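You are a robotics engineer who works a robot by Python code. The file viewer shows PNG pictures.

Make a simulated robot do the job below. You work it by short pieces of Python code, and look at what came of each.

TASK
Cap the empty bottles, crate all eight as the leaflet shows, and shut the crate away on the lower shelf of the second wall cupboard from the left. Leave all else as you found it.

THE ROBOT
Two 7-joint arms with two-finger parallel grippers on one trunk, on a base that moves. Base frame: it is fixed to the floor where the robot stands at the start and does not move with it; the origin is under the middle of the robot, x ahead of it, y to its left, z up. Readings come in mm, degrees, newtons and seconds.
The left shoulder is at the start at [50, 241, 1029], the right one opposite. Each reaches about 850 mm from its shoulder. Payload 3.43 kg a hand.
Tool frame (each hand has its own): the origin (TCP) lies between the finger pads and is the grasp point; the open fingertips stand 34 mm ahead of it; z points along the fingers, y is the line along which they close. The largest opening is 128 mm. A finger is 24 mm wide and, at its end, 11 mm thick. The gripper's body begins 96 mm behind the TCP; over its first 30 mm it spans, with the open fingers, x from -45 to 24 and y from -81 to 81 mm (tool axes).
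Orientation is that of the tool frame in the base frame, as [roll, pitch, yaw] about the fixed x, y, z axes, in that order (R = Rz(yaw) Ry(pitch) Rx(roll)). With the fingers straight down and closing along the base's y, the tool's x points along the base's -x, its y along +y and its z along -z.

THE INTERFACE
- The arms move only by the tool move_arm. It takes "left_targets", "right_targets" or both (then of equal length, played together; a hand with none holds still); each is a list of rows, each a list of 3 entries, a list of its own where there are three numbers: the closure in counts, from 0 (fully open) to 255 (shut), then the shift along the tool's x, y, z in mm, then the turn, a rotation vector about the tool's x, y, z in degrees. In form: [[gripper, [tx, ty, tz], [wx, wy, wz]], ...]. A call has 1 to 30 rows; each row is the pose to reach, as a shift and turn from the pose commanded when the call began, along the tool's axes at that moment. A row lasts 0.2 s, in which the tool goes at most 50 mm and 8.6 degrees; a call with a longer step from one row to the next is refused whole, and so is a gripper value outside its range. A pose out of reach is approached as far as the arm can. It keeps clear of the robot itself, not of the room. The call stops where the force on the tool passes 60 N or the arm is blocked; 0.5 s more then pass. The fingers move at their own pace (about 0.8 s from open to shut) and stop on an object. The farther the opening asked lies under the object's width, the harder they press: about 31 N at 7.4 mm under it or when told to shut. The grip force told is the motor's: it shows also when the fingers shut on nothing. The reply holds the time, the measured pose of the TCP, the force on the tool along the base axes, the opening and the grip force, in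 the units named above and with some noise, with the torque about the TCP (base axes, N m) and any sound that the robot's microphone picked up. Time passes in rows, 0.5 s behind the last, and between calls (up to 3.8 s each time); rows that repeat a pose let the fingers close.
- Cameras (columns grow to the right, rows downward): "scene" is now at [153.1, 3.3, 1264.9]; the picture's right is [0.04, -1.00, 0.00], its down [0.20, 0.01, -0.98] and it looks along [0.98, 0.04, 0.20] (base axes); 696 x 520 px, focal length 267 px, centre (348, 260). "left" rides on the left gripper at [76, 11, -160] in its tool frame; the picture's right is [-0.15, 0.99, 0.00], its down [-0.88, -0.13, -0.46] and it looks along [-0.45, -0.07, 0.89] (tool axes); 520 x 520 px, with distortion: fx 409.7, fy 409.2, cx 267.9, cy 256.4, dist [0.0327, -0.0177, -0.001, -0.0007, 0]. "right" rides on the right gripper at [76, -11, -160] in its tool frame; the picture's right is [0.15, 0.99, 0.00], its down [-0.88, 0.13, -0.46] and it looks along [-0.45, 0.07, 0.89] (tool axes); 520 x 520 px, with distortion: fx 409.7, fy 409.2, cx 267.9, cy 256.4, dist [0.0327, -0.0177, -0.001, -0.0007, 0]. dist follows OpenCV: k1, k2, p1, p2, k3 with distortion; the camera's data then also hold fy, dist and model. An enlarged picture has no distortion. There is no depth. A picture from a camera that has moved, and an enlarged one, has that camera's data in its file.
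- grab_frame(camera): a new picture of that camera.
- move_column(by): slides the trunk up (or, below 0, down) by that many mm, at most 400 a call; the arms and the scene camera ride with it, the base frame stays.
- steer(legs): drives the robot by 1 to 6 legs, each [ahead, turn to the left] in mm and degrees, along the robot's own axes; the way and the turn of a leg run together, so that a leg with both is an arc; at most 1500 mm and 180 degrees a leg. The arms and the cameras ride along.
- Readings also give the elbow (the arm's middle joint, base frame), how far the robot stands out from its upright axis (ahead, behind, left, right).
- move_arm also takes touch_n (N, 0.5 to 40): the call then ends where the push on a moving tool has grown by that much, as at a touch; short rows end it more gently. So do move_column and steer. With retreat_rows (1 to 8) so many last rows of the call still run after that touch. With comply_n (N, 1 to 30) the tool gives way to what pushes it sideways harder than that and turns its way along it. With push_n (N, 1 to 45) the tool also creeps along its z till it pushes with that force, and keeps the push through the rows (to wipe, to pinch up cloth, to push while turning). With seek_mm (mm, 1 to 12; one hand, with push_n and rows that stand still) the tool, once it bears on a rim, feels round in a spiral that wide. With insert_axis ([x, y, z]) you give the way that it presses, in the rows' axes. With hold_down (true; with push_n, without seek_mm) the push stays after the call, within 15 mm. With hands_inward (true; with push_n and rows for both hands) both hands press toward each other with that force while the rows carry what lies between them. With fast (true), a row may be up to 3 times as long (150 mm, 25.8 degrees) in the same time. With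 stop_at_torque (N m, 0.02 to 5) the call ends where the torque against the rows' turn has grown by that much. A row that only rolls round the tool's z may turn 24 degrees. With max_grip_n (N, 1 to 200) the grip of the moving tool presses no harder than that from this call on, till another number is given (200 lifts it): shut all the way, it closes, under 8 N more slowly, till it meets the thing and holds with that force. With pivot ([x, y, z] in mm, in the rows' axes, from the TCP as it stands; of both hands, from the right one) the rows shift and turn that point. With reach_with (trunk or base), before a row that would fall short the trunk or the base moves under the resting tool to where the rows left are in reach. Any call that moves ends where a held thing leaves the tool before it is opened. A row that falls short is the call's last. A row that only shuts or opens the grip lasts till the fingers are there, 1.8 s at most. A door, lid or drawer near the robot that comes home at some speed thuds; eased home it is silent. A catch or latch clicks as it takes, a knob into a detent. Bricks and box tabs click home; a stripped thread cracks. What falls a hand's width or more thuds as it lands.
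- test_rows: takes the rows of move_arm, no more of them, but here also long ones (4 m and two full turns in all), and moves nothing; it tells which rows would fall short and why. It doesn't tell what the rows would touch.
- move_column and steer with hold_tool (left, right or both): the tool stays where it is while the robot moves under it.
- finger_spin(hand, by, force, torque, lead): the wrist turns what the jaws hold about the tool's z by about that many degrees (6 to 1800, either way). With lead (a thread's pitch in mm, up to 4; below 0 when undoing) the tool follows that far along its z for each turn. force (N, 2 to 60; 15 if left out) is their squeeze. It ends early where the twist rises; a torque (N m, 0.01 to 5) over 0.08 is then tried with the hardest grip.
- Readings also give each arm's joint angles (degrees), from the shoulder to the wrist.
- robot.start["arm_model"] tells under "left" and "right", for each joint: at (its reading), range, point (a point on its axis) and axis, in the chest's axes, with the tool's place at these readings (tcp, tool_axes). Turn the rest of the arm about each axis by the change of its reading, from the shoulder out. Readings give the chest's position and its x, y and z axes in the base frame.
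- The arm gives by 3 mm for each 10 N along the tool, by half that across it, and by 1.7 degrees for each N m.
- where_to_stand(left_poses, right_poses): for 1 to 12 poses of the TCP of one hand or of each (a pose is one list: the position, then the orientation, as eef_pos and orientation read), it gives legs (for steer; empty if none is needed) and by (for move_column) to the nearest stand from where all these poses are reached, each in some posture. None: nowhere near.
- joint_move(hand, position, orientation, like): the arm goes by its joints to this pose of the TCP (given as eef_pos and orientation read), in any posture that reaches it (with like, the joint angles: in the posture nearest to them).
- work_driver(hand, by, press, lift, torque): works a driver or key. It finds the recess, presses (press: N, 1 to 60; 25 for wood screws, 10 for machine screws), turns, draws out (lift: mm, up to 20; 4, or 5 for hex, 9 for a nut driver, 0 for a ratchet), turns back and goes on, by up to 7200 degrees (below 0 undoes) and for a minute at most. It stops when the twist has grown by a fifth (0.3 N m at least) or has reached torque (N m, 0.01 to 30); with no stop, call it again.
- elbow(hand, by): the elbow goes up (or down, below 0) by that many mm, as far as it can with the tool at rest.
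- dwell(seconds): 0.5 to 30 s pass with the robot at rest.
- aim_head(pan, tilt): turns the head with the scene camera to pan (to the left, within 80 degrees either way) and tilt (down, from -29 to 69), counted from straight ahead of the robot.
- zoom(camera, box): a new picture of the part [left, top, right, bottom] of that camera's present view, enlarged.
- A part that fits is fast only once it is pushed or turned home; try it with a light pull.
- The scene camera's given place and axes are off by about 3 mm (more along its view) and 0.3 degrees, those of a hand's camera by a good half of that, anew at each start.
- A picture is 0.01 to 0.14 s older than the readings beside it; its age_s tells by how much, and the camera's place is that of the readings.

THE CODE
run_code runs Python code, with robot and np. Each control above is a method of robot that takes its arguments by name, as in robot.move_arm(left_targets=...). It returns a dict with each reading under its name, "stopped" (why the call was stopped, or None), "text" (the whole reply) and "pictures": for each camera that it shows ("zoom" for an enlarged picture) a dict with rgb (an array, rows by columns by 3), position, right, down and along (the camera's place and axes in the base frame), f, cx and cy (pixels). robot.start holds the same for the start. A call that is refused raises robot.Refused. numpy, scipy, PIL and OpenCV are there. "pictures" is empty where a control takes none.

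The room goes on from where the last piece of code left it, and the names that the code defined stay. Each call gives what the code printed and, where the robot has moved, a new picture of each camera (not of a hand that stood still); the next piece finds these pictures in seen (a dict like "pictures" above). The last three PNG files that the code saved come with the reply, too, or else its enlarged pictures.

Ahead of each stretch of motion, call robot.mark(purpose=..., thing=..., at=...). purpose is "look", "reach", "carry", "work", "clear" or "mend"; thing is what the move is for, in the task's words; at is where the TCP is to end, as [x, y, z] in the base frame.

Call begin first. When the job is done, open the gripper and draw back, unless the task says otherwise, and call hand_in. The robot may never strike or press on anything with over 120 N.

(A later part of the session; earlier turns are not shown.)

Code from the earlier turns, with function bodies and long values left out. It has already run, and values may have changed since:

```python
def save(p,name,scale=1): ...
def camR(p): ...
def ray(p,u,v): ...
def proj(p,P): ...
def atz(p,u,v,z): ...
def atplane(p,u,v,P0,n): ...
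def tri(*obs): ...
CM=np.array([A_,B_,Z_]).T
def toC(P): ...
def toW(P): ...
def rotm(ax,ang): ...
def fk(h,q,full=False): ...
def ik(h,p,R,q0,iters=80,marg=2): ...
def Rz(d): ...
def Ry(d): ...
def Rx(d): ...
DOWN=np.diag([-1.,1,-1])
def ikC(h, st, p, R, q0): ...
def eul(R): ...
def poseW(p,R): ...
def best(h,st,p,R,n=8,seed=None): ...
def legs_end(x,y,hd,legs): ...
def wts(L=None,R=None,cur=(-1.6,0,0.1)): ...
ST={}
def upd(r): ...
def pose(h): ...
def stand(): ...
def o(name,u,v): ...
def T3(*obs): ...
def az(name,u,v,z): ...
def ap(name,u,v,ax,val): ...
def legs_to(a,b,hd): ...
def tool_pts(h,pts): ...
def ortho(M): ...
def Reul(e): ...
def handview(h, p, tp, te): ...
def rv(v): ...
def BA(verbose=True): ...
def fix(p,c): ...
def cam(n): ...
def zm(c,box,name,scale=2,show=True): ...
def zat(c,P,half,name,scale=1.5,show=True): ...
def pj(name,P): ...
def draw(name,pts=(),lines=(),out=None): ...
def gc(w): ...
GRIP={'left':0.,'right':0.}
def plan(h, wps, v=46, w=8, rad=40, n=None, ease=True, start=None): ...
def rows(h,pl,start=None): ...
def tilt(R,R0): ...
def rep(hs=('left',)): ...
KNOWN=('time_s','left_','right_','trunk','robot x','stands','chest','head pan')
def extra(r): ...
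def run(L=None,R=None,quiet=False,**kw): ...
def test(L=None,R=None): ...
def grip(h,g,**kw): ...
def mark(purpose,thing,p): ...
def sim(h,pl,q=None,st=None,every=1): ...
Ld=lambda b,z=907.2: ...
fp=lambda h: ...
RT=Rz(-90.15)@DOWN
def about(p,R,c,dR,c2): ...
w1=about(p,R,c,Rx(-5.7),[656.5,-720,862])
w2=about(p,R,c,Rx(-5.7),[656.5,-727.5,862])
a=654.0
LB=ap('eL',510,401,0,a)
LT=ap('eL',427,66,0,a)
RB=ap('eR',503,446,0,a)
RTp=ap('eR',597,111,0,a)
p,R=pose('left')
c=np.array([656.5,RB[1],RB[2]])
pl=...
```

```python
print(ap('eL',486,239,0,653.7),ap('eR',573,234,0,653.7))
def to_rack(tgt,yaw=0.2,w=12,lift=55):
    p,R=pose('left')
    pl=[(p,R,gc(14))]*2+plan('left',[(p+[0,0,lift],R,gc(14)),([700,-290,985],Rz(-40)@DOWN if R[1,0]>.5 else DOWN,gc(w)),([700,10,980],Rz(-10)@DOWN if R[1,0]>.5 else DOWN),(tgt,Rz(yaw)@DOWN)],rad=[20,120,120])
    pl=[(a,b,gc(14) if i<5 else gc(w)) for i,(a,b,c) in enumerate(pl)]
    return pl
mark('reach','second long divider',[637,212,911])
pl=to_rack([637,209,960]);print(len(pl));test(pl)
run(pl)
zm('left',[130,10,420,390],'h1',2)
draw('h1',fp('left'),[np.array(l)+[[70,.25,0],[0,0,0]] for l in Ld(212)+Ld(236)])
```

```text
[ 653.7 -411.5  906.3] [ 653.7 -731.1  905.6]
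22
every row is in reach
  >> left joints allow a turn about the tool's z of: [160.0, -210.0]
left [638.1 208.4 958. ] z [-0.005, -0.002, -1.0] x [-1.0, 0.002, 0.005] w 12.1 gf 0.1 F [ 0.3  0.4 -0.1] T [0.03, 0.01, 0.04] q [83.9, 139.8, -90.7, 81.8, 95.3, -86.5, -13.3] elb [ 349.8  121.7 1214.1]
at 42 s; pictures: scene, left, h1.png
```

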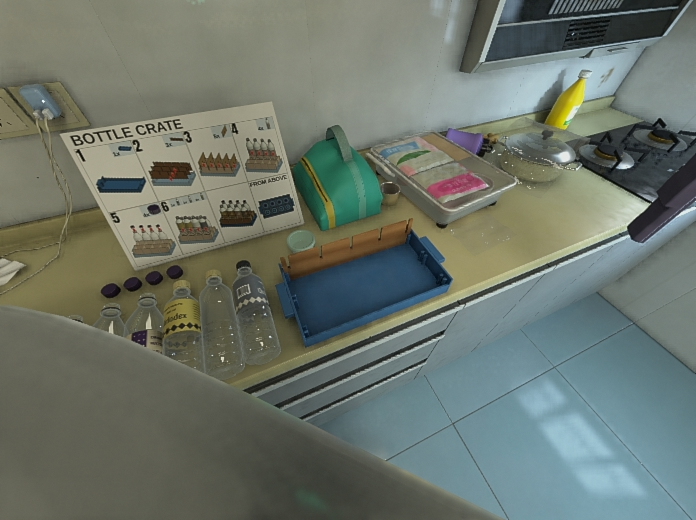

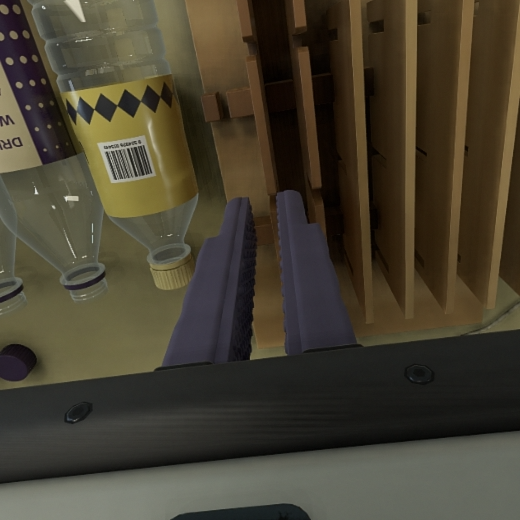

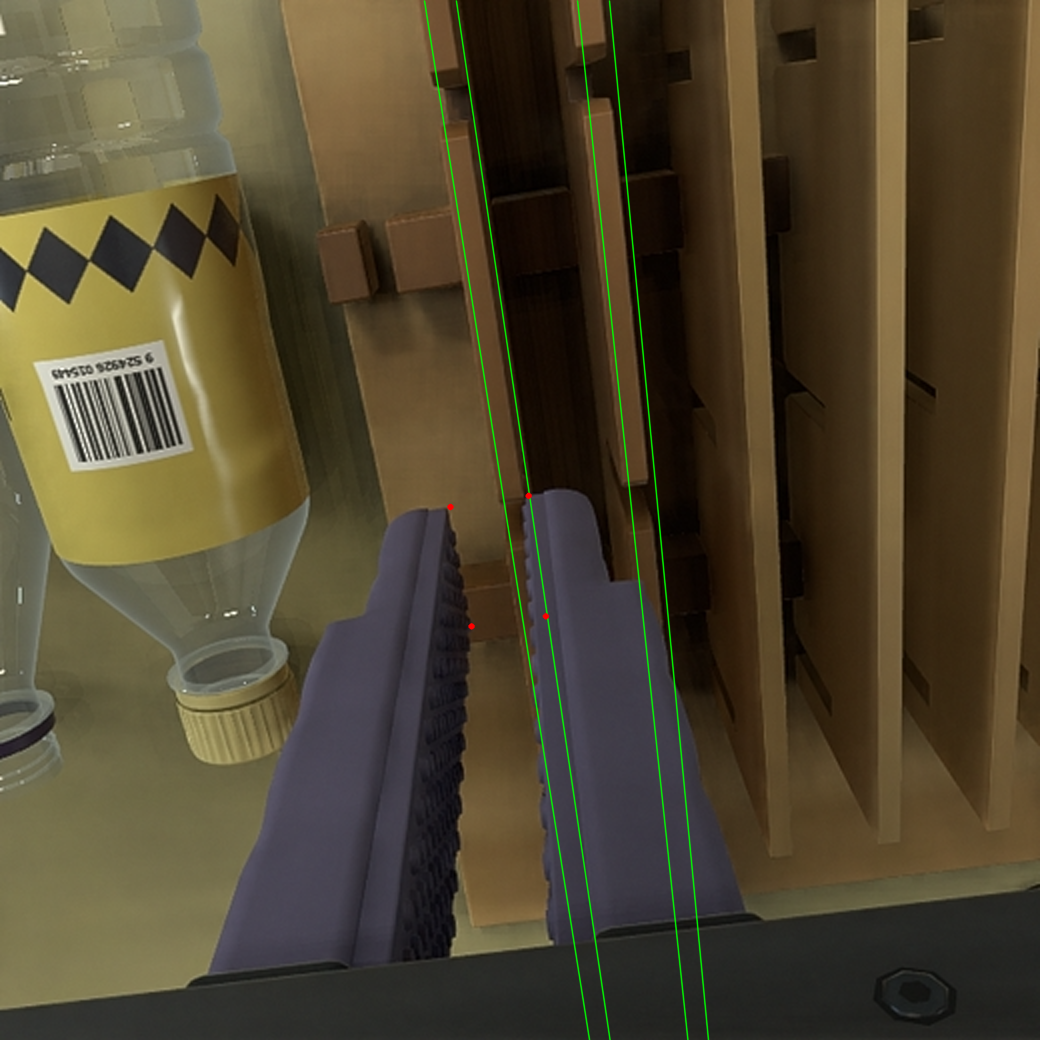

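```python
OV={}
def upd(r):
    OV.clear()
    for k,v in r.items():
        if k not in('pictures','text'): ST[k]=v
    return r
def pose(h):
    if h in OV: return OV[h][0].copy(),OV[h][1].copy()
    return toC(ST[h+'_eef_pos']), CM.T@Reul(ST[h+'_orientation'])
def sync(h):
    t=cam(h)['tool'];OV[h]=(toC(t[0]),CM.T@t[1]);return pose(h)
print(sync('left')[0],[az('h1',*q,907.2) for q in[(444,70),(455,135),(512,497),(592,47),(598,112),(635,481)]])
def pick_div(a,b,z=910,yaw=.2):
    p,R=pose('left');Rg=Rz(yaw)@DOWN
    pl=plan('left',[([a,b,p[2]-12],Rg),([a,b,z],Rg)],v=20,rad=5,ease=False)
    r=run(pl,touch_n=8,quiet=True)
    if r['stopped']: rep();return False
    grip('left',255);return ST['left_width']>3
def carry_long(a):
    p,R=pose('left')
    pl=plan('left',[(p+[0,0,105],R),([690,10,1010],Rz(-45)@DOWN),([690,-290,1005],Rz(-80)@DOWN),([a,-566,990],Rx(2)@RT),([a,-568,963],Rx(2)@RT)],rad=[25,120,120,20])
    run(pl)
    zat('scene',[a,-410,875],30,'eL',1.5);zat('scene',[a,-730,875],30,'eR',1.5)
mark('reach','second long divider',[637.3,211.7,910])
if pick_div(637.3,211.7):
    mark('carry','second long divider',[583,-570,908]);carry_long(583)
    zm('left',[60,0,460,400],'h2',2)
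```

```text
[638.  208.  958.1] [array([558.6, 211.2, 907.2]), array([568.2, 211.3, 907.2]), array([631.5, 211.7, 907.2]), array([558.9, 235.3, 907.2]), array([568.4, 235.2, 907.2]), array([631.9, 235.2, 907.2])]
  >> left joints allow a turn about the tool's z of: [150.0, -180.0]
  >> left joints allow a turn about the tool's z of: [150.0, -180.0]
left [638.7 213.3 909.6] z [0.002, -0.005, -1.0] x [-1.0, -0.007, -0.002] w 4.5 gf 31.2 F [ 1.  -2.3 -0.2] T [-0.13, -0.01, -0.06] q [88.3, 139.1, -98.5, 80.1, 93.3, -80.7, -14.0] elb [ 356.1  120.8 1195.8]
  >> left joints allow a turn about the tool's z of: [190.0, -150.0]
left [ 581.4 -568.2  958.1] z [-0.002, 0.042, -0.999] x [0.002, 0.999, 0.042] w 4.4 gf 30.7 F [ 0.2  0.5 -0.8] T [-0.02, 0.01, -0.01] q [81.7, 29.5, -78.4, 92.9, 83.9, -100.1, 17.2] elb [ 649.  -290.7 1156.9]
at 51 s; pictures: scene, left, eL.png, eR.png, h2.png
```

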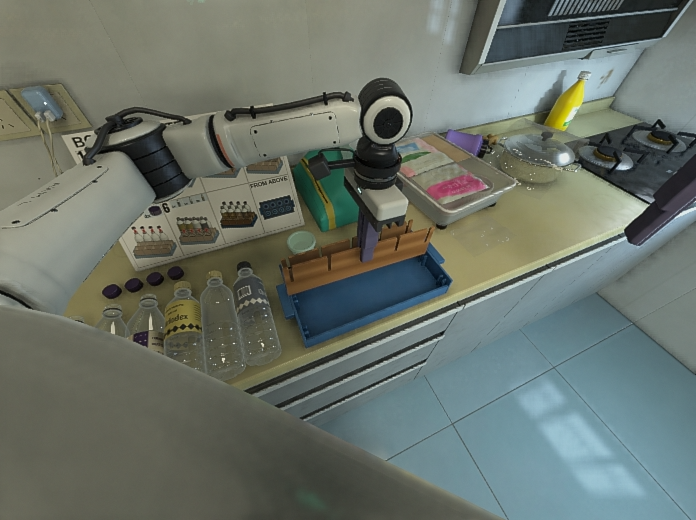

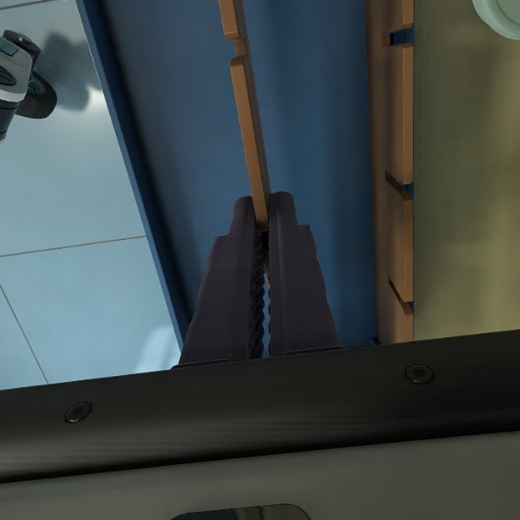

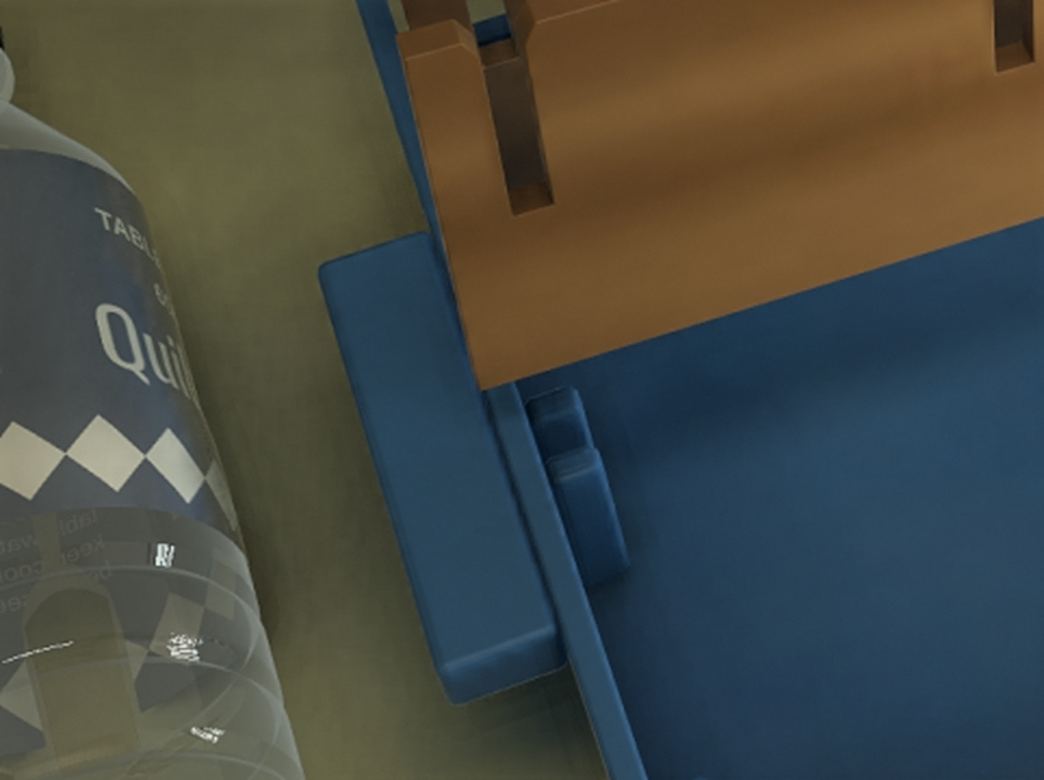

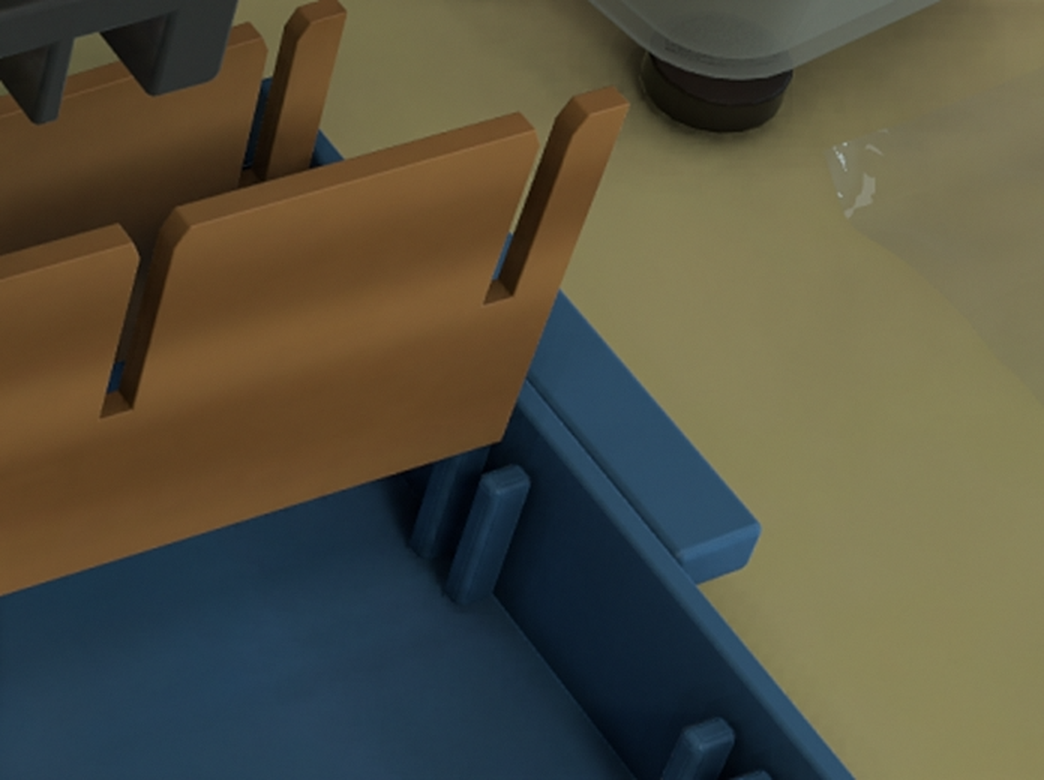

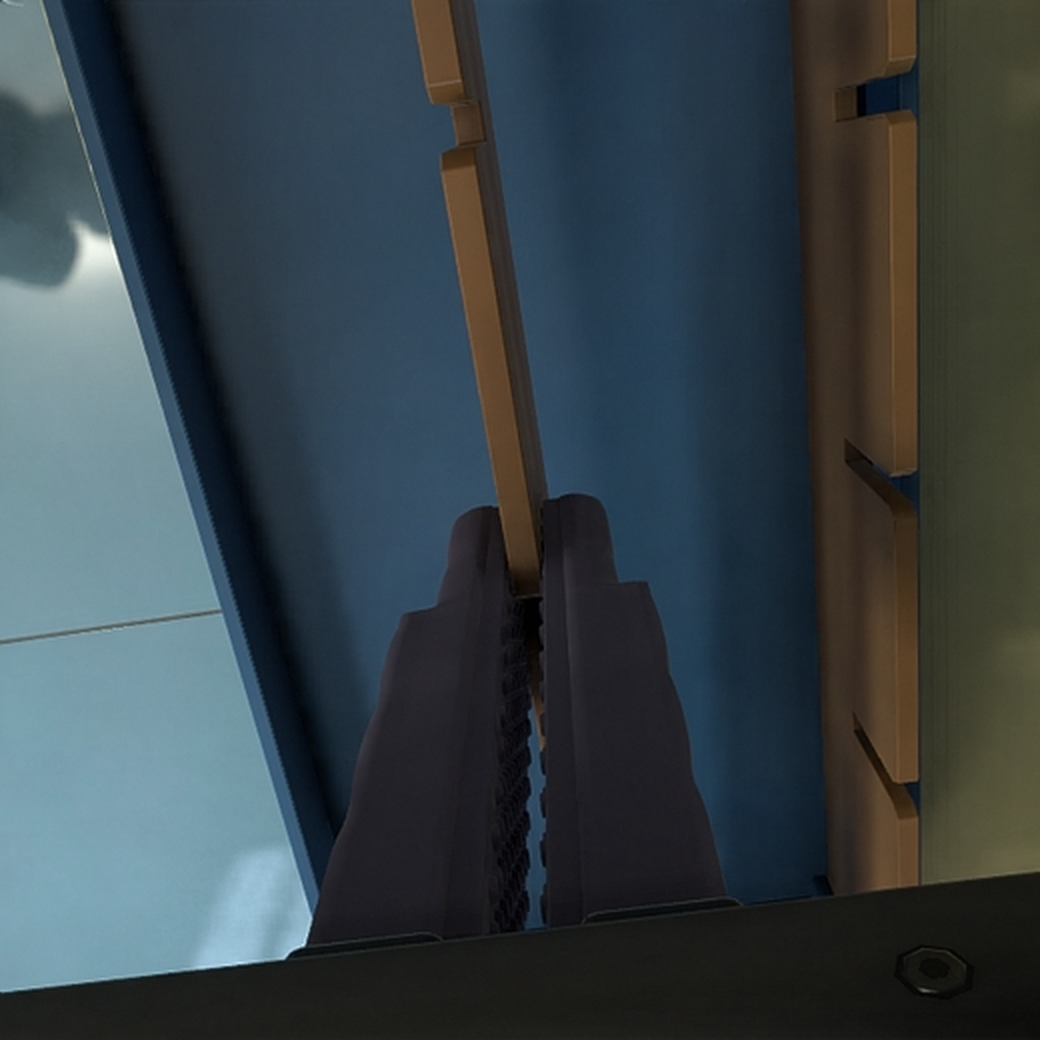

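```python
p,R=sync('left');print(p,tilt(R,DOWN))
a=p[0]-2.4
LB=ap('eL',482,390,0,a);LT=ap('eL',405,58,0,a);RB=ap('eR',502,440,0,a);RTp=ap('eR',630,104,0,a)
print(LB,LT,RB,RTp,np.linalg.norm(LB-RB),np.degrees(np.arctan2(LB[2]-RB[2],LB[1]-RB[1])))
print('L wall',az('eL',513,383,870),az('eL',648,779,870),'posts',az('eL',553,397,860.3),az('eL',575,460,860.3),az('eR',506,476,860.3),az('eR',709,729,860.3))
print('R wall outer',az('eR',525,381,870),az('eR',856,779,870))
print('seated back edge',az('h2',914,10,906),az('h2',918,770,906),'front',az('h2',886,10,906),az('h2',896,770,906))
print('wheel',toC(atz(cam('left'),55,100,80)),toC(atz(cam('left'),45,60,130)),stand())
```

```text
[ 581.3 -568.6  957.9] [  1.8   2.  -90. ]
[ 578.9 -404.2  884.6] [ 578.9 -407.7  964.8] [ 578.9 -724.9  868.2] [ 578.9 -728.1  948.5] 321.09817142802467 2.9233200498679692
L wall [ 588.3 -409.1  870. ] [ 515.4 -409.4  870. ] posts [ 589.8 -414.4  860.3] [ 577.2 -414.5  860.3] [ 576.6 -726.3  860.3] [ 515.3 -726.2  860.3]
R wall outer [ 588.1 -735.4  870. ] [ 492.4 -735.6  870. ]
seated back edge [ 658.  -485.8  906. ] [ 658.3 -635.5  906. ] front [ 653.3 -485.1  906. ] [ 653.3 -634.8  906. ]
wheel [  80.4 -498.4   80. ] [ 113.6 -418.6  130. ] [ 152.9 -323.   -45.  1194.2]
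at 51 s; pictures: none, as the robot has not moved
```

```python
def insert_long(LB,RB,da,LBt=-410.8):
    p,R=sync('left');c=np.array([p[0],RB[1],RB[2]]);t0=np.degrees(np.arctan2(LB[2]-RB[2],LB[1]-RB[1]));db=LBt-LB[1]
    x=R[:,0];dy=np.degrees(np.arctan2(x[0],x[1]))-.07; y=R[:,1]; dl=np.degrees(np.arcsin(y[2]))   # yaw and lean to take out
    F=Rz(dy)@Ry(dl*np.sign(y[0])); print('db',db,'yaw',dy,'lean',dl)
    first=min(0,db+2.5) if db<0 else db+2.5
    st=[(0,first,max(RB[2]-3,867)),(0,first,864),(0,db,863),(t0/3,db,863),(2*t0/3,db,863),(t0,db,862),(t0,db+.3,858)]+[(t0,db+.5,z) for z in(853,847,841,835,831,828,825,822,820)]
    pl=[]
    for t,b,z in st:
        pp,RR=about(p,R,c,Rx(-t),[c[0]+da,c[1]+b,z]);pl.append((pp,F@RR,255))
    print(np.round(pl[-1][1],3).tolist())
    r=run(pl,touch_n=6)
    zat('scene',[p[0],-410,865],30,'eL',1.5);zat('scene',[p[0],-730,865],30,'eR',1.5)
insert_long(LB,RB,1.2)
```

```text
db -6.570300924882531 yaw -0.061880608292232256 lean -0.08955158692573296
[[0.001, 1.0, -0.0], [1.0, -0.001, -0.009], [-0.009, 0.0, -1.0]]
  >> left joints allow a turn about the tool's z of: [190.0, -160.0] | stopped in row 16 (left hand): the force on the tool changed by as much as was asked; the commanded pose now lies on the row's line, as far along as the tool got
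STOPPED stopped in row 16 (left hand): the force on the tool changed by as much as was asked; the commanded pose now lies on the row's line, as far along as the tool got
left [ 584.2 -570.7  909. ] z [-0.0, -0.003, -1.0] x [0.002, 1.0, -0.003] w 4.4 gf 30.9 F [-1.4 -1.4  1.6] T [0.19, 0.03, -0.06] q [75.9, 31.4, -79.9, 94.3, 78.2, -93.2, 16.3] elb [ 649.4 -277.3 1127.8]
at 55 s; pictures: scene, left, eL.png, eR.png
```

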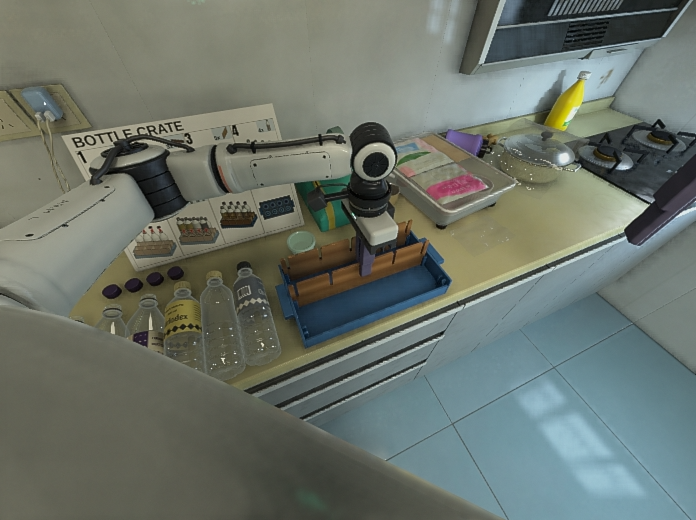

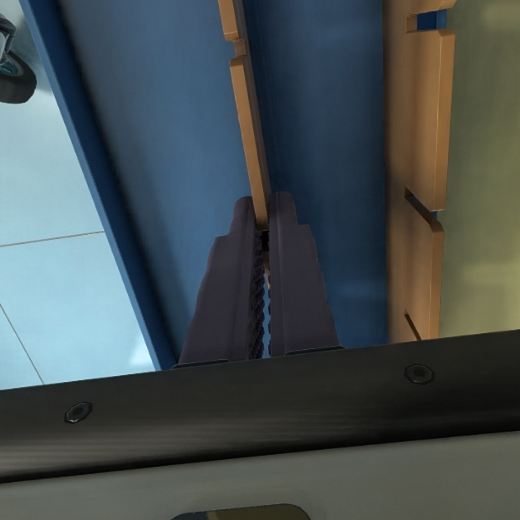

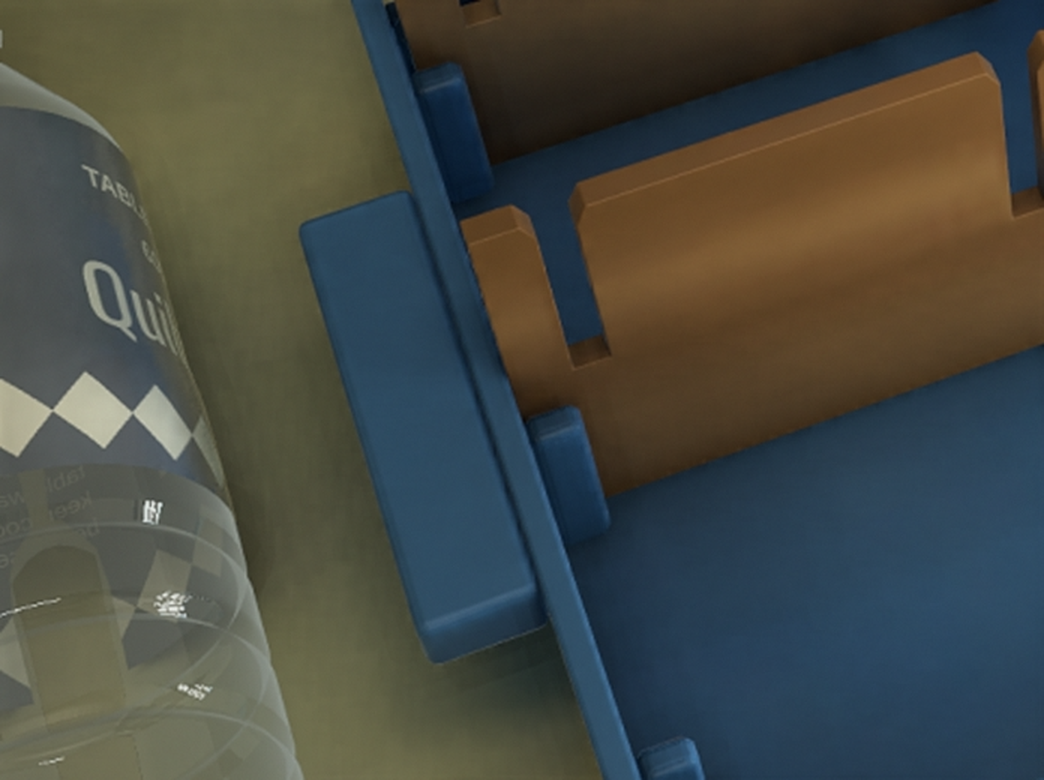

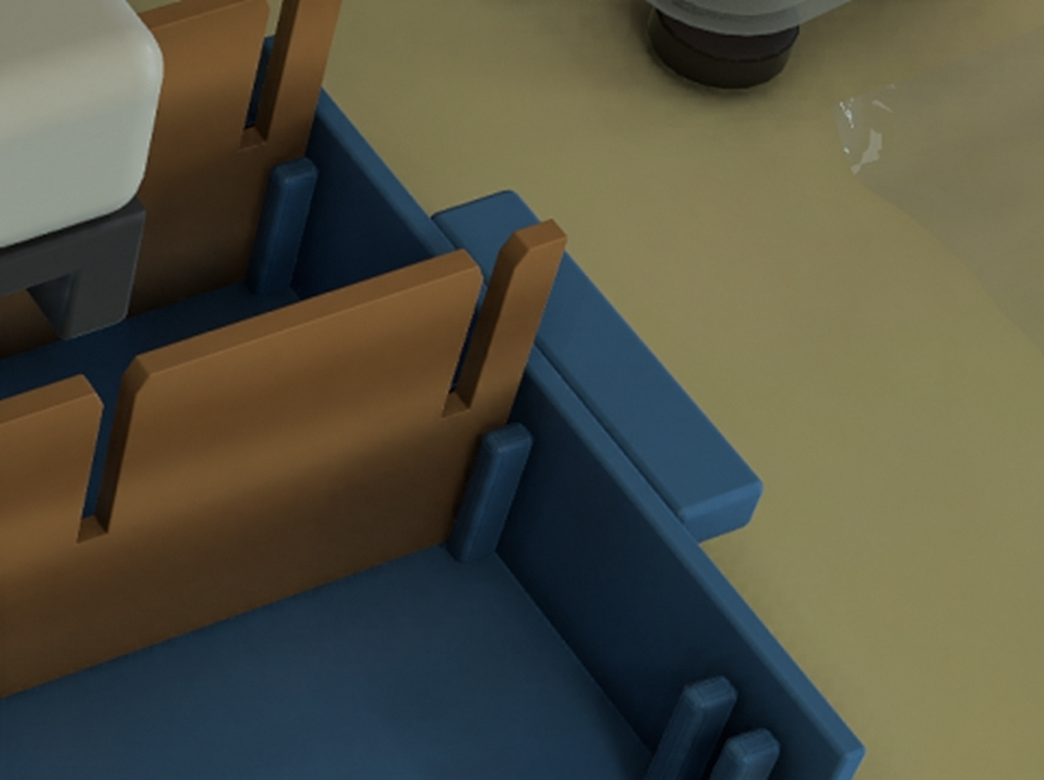

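```python
print(ap('eL',468,243,0,580.6),ap('eR',567,239,0,580.2))
mark('reach','third long divider',[637,236,910])
pl=to_rack([637,235,960]);print(len(pl));test(pl)
run(pl)
zm('left',[130,10,420,390],'h1',2)
draw('h1',fp('left'),[np.array(l)+[[70,.25,0],[0,0,0]] for l in Ld(235.5)+Ld(260.5)])
print(sync('left')[0])
```

```text
[ 580.6 -408.7  907.6] [ 580.2 -727.6  906.1]
23
every row is in reach
  >> left joints allow a turn about the tool's z of: [150.0, -220.0]
left [637.9 237.2 950.5] z [0.002, -0.012, -1.0] x [-1.0, -0.002, -0.002] w 12.5 gf 0.0 F [ 0.6 -0.2 -0.3] T [-0.02, -0.0, -0.02] q [80.4, 137.8, -94.8, 74.0, 100.6, -81.5, -19.8] elb [ 365.4  118.2 1230.2]
[637.8 236.7 950.2]
at 60 s; pictures: scene, left, h1.png
```

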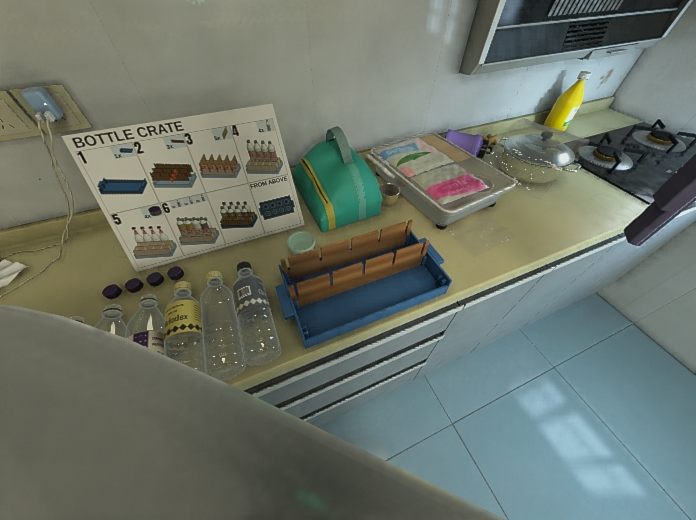

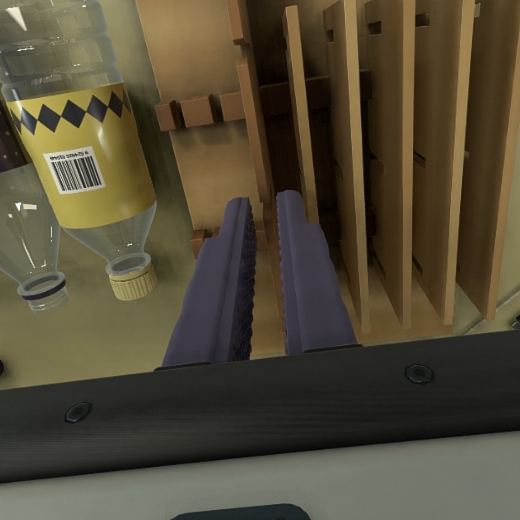

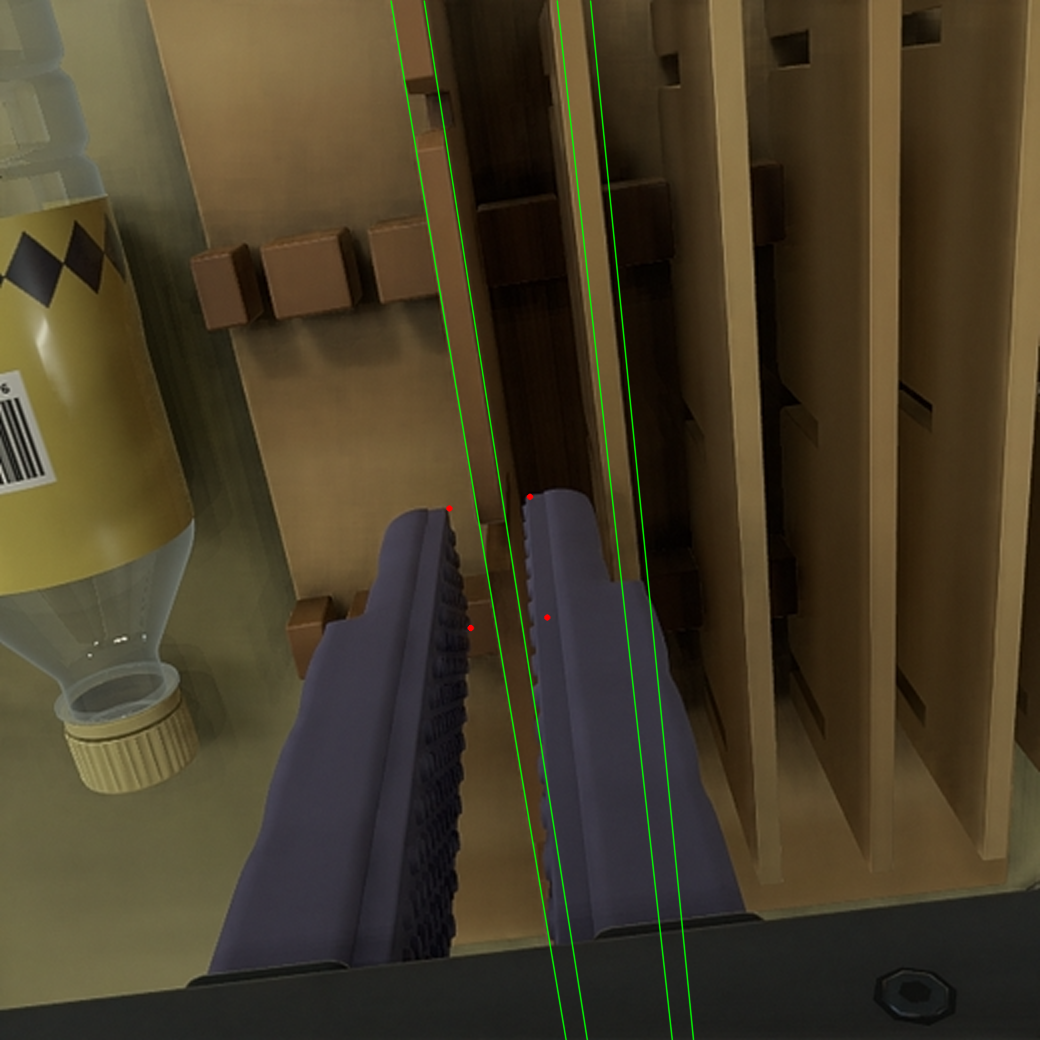

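```python
def loaded(h): return np.linalg.norm(ST[h+'_torque'])>.09 or np.linalg.norm(ST[h+'_ft_force'])>2.5
def run(L=None,R=None,quiet=False,**kw):
    hs=[h for h,x in(('left',L),('right',R)) if x];PL={'left':L,'right':R};n=max(len(PL[h]) for h in hs)
    for h in hs: PL[h]=list(PL[h])+[PL[h][-1]]*(n-len(PL[h]))
    k=int(np.ceil(n/30));sz=int(np.ceil(n/k));st={h:pose(h) for h in hs};keep={h:v for h,v in OV.items() if h not in hs and loaded(h)}
    for i in range(0,n,sz):
        r=upd(robot.move_arm(**{h+'_targets':rows(h,PL[h][i:i+sz],st[h]) for h in hs},**kw));extra(r)
        for h in hs: e=PL[h][i:i+sz][-1];GRIP[h]=e[2];st[h]=e[:2]
        if r['stopped']: break
    if not quiet: rep(hs)
    OV.update(keep)
    for h in hs:
        if loaded(h) and not kw.get('comply_n'):
            pm,Rm=pose(h)
            if np.linalg.norm(tilt(Rm,st[h][1]))<2: OV[h]=(pm if (r['stopped'] or kw.get('push_n')) else st[h][0],st[h][1])
    return r
def grip(h,g,**kw):
    p,R=pose(h);return run(**{'L' if h=='left' else 'R':[(p,R,g)]},**kw)
def extra(r):
    t=[l for l in r['text'].split('\n') if not l.startswith(KNOWN) and 'joints allow' not in l]
    if t: print('  >>',' | '.join(t))
if pick_div(637.3,235.4):
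    mark('carry','third long divider',[509.5,-570,908])
    p,R=pose('left');a=509.5
    pl=plan('left',[(p+[0,0,105],R),([690,10,1010],Rz(-45)@DOWN),([680,-290,1015],Rz(-80)@DOWN),([a+20,-560,1005],Rx(2)@RT),([a,-569,964],Rx(2)@RT)],rad=[25,120,120,30])
    test(pl);run(pl)
    zat('scene',[a,-410,875],30,'eL',1.5);zat('scene',[a,-730,875],30,'eR',1.5)
    zm('left',[60,0,460,400],'h2',2)
```

```text
left [637.5 235.3 912.3] z [0.005, 0.004, -1.0] x [-1.0, -0.003, -0.005] w 4.4 gf 31.3 F [-0.2  0.9 -0.8] T [0.05, 0.03, 0.01] q [83.7, 137.2, -100.7, 74.8, 98.5, -76.6, -18.7] elb [ 369.   122.2 1214.1]
every row is in reach
left [ 508.1 -570.7  966.3] z [-0.005, 0.033, -0.999] x [0.0, 0.999, 0.033] w 4.4 gf 31.5 F [ 1.2  0.  -0.4] T [0.0, 0.0, -0.02] q [84.0, 25.2, -80.7, 101.1, 87.1, -99.1, 30.3] elb [ 643.3 -312.1 1166.4]
at 68 s; pictures: scene, left, eL.png, eR.png, h2.png
```

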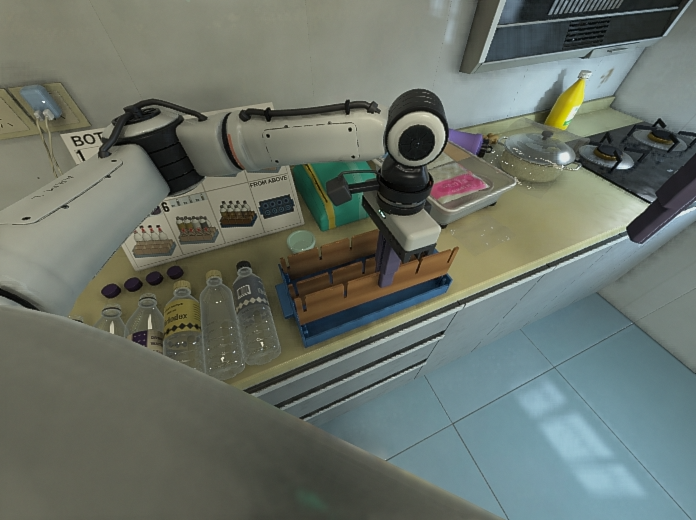

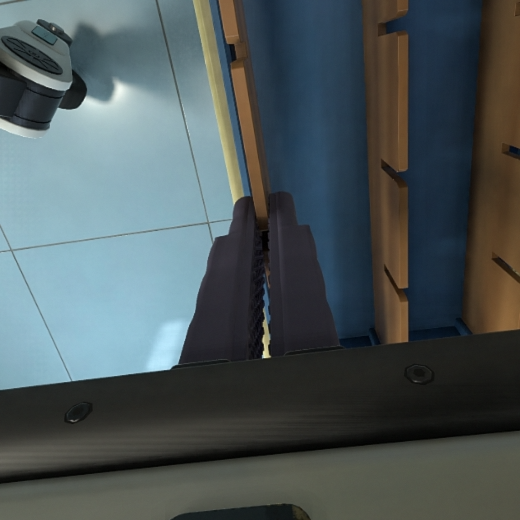

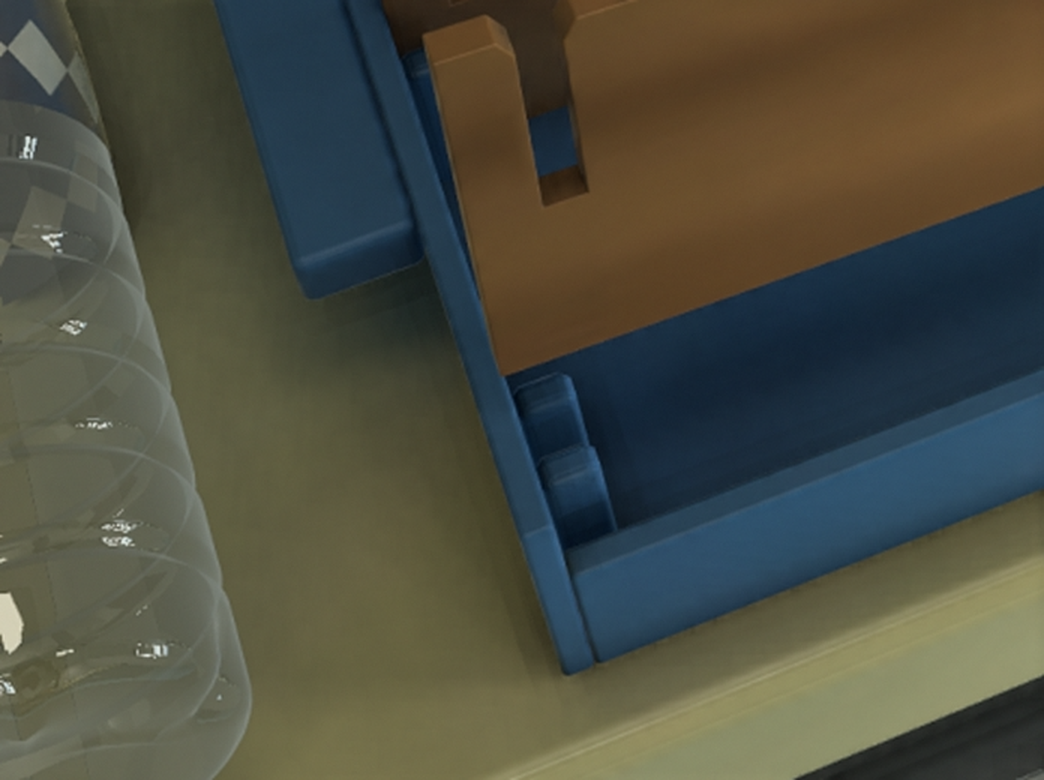

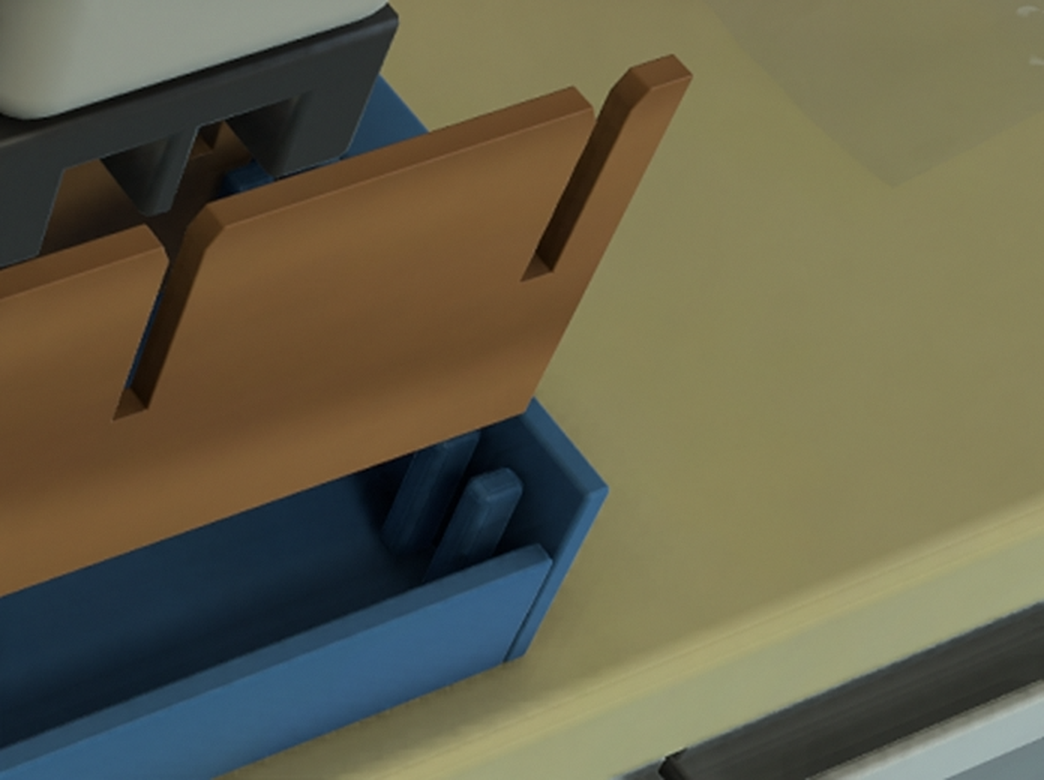

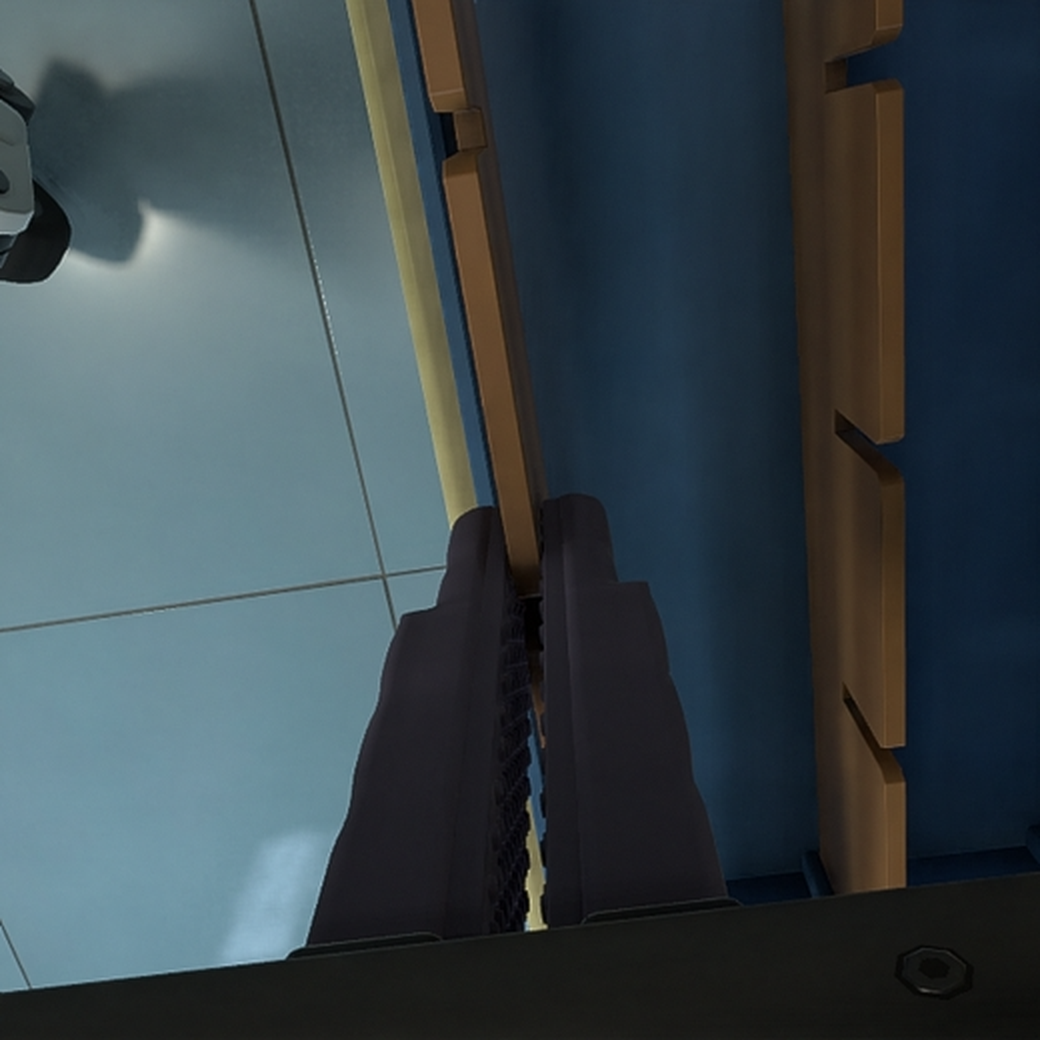

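```python
p,R=sync('left');print(p,np.round(R,3).tolist())
a=p[0]-2.4
LB=ap('eL',503,376,0,a);LT=ap('eL',431,66,0,a);RB=ap('eR',528,412,0,a);RTp=ap('eR',693,76,0,a)
print(LB,LT,RB,RTp,np.linalg.norm(LB-RB),np.degrees(np.arctan2(LB[2]-RB[2],LB[1]-RB[1])))
print('L wall',az('eL',551,527,870),az('eL',510,400,870),'posts',az('eL',543,386,860.3),az('eL',570,458,860.3),az('eR',495,482,860.3))
print('R wall',az('eR',608,488,870),az('eR',588,495,870))
print('seated back edge',az('h2',901,10,906),az('h2',905,740,906),'front',az('h2',875,10,906),az('h2',884,740,906))
```

```text
[ 508.3 -571.   965.3] [[0.0, 1.0, -0.004], [0.999, -0.0, 0.034], [0.034, -0.004, -0.999]]
[ 505.9 -407.9  887.6] [ 505.9 -410.3  967.8] [ 505.9 -728.8  873.9] [ 505.9 -730.3  954.8] 321.18983373561076 2.44293890530678
L wall [ 490.6 -407.8  870. ] [ 511.2 -408.   870. ] posts [ 516.5 -413.2  860.3] [ 504.2 -413.5  860.3] [ 503.  -724.7  860.3]
R wall [ 490.  -734.2  870. ] [ 490.1 -730.4  870. ]
seated back edge [ 584.5 -487.8  906. ] [ 584.4 -634.7  906. ] front [ 580.  -487.1  906. ] [ 579.6 -634.   906. ]
at 68 s; pictures: none, as the robot has not moved
```

```python
insert_long(LB,RB,0.7,LBt=-409.8)
```

```text
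db -1.9026709421631836 yaw -0.04939887818418095 lean -0.25205559799271965
[[0.001, 1.0, 0.0], [1.0, -0.001, -0.008], [-0.008, 0.0, -1.0]]
  >> stopped in row 11 (left hand): the force on the tool changed by as much as was asked; the commanded pose now lies on the row's line, as far along as the tool got
left [ 509.6 -566.6  932.4] z [0.0, -0.0, -1.0] x [0.003, 1.0, 0.0] w 4.4 gf 31.0 F [-0.1  0.3  0.4] T [-0.05, 0.02, -0.01] q [80.0, 27.4, -83.2, 103.7, 82.0, -94.2, 30.3] elb [ 646.2 -299.7 1152.7]
at 71 s; pictures: scene, left, eL.png, eR.png
```

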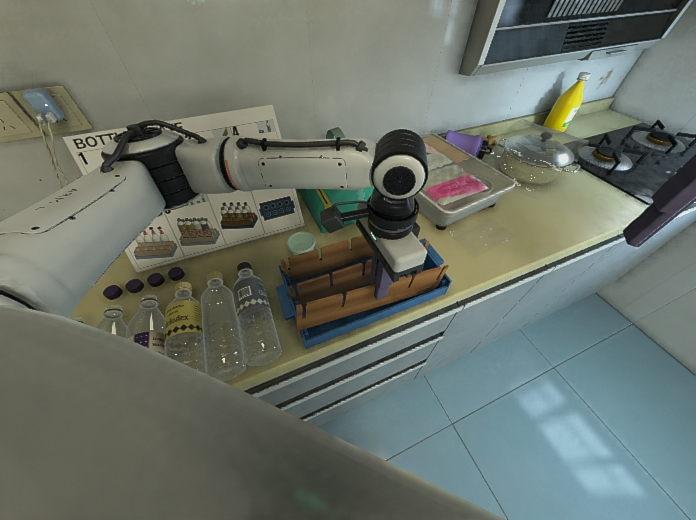

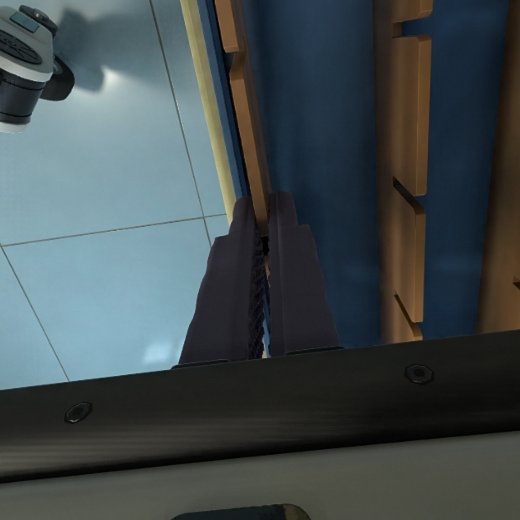

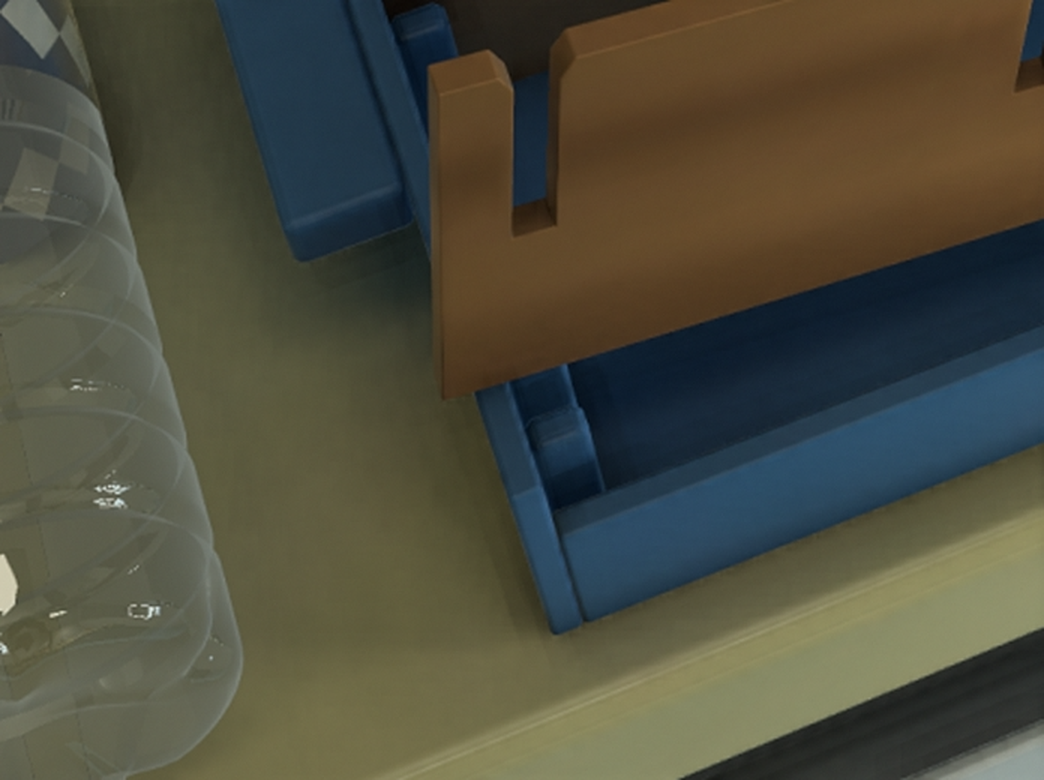

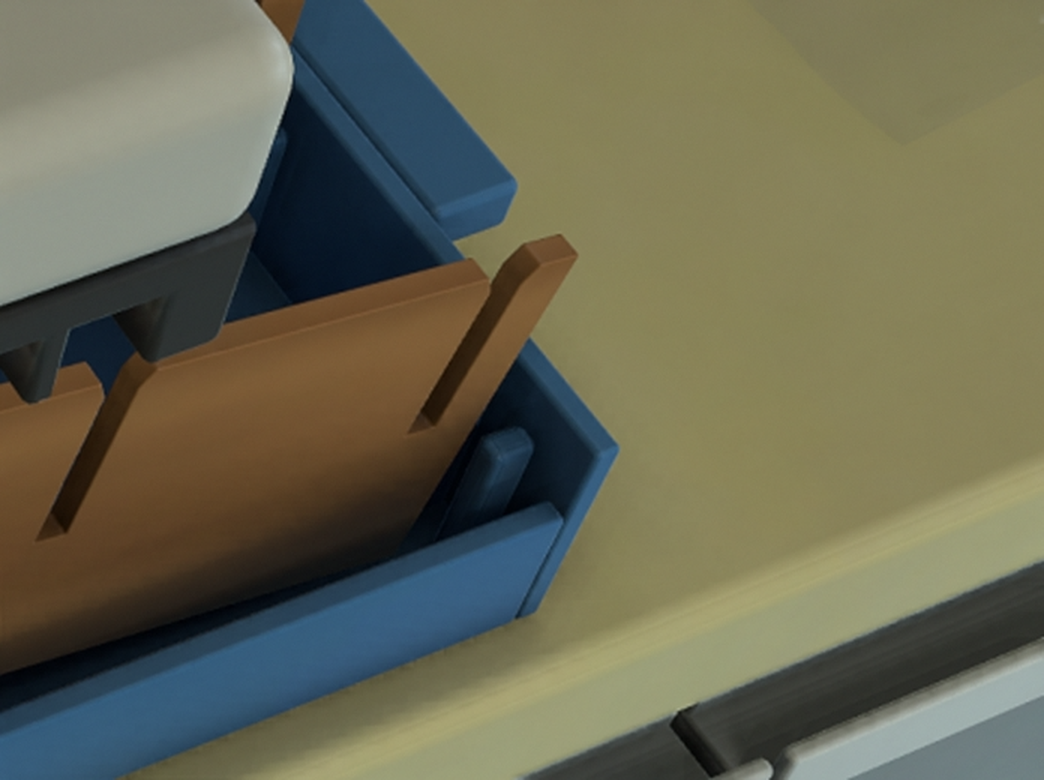

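```python
p,R=sync('left');a=p[0]-2.4
LB=ap('eL',443,398,0,a);LT=ap('eL',437,95,0,a);RTp=ap('eR',578,256,0,a)
t=np.degrees(np.arctan2(LT[2]-RTp[2],LT[1]-RTp[1]));RB=LB-320*np.array([0,np.cos(np.radians(t)),np.sin(np.radians(t))])
print(p,LB,LT,RTp,t,RB,'wall',az('eL',541,487,870),az('eR',600,454,870))
c=np.array([p[0],RB[1],RB[2]])
mark('mend','third long divider',[509.5,-571,948])
w1=about(p,R,c,Rx(-(t-2.2)),[p[0],RB[1]-2,862.5]);w2=about(p,R,c,Rx(-(t-2.2)),[p[0],-729.8,862.5])
pl=plan('left',[w1,w2],v=8,w=2,rad=4);print(len(pl))
r=run(pl)
zat('scene',[509,-410,875],30,'eL',1.5)
zat('scene',[509,-730,875],30,'eR',1.5)
```

```text
[ 509.4 -566.6  931.8] [ 507.  -399.2  873.9] [ 507.  -410.2  951.5] [ 507.  -726.8  904.3] 8.494330835573354 [ 507.  -715.7  826.6] wall [ 490.7 -408.1  870. ] [ 490.1 -730.6  870. ]
6
left [ 511.4 -570.9  950.3] z [-0.004, -0.118, -0.993] x [0.002, 0.993, -0.118] w 4.4 gf 31.1 F [-0.1  0.4  0.1] T [0.03, -0.03, 0.01] q [80.2, 31.3, -80.6, 109.4, 80.1, -91.0, 31.6] elb [ 651.  -280.1 1152.3]
at 72 s; pictures: scene, left, eL.png, eR.png
```

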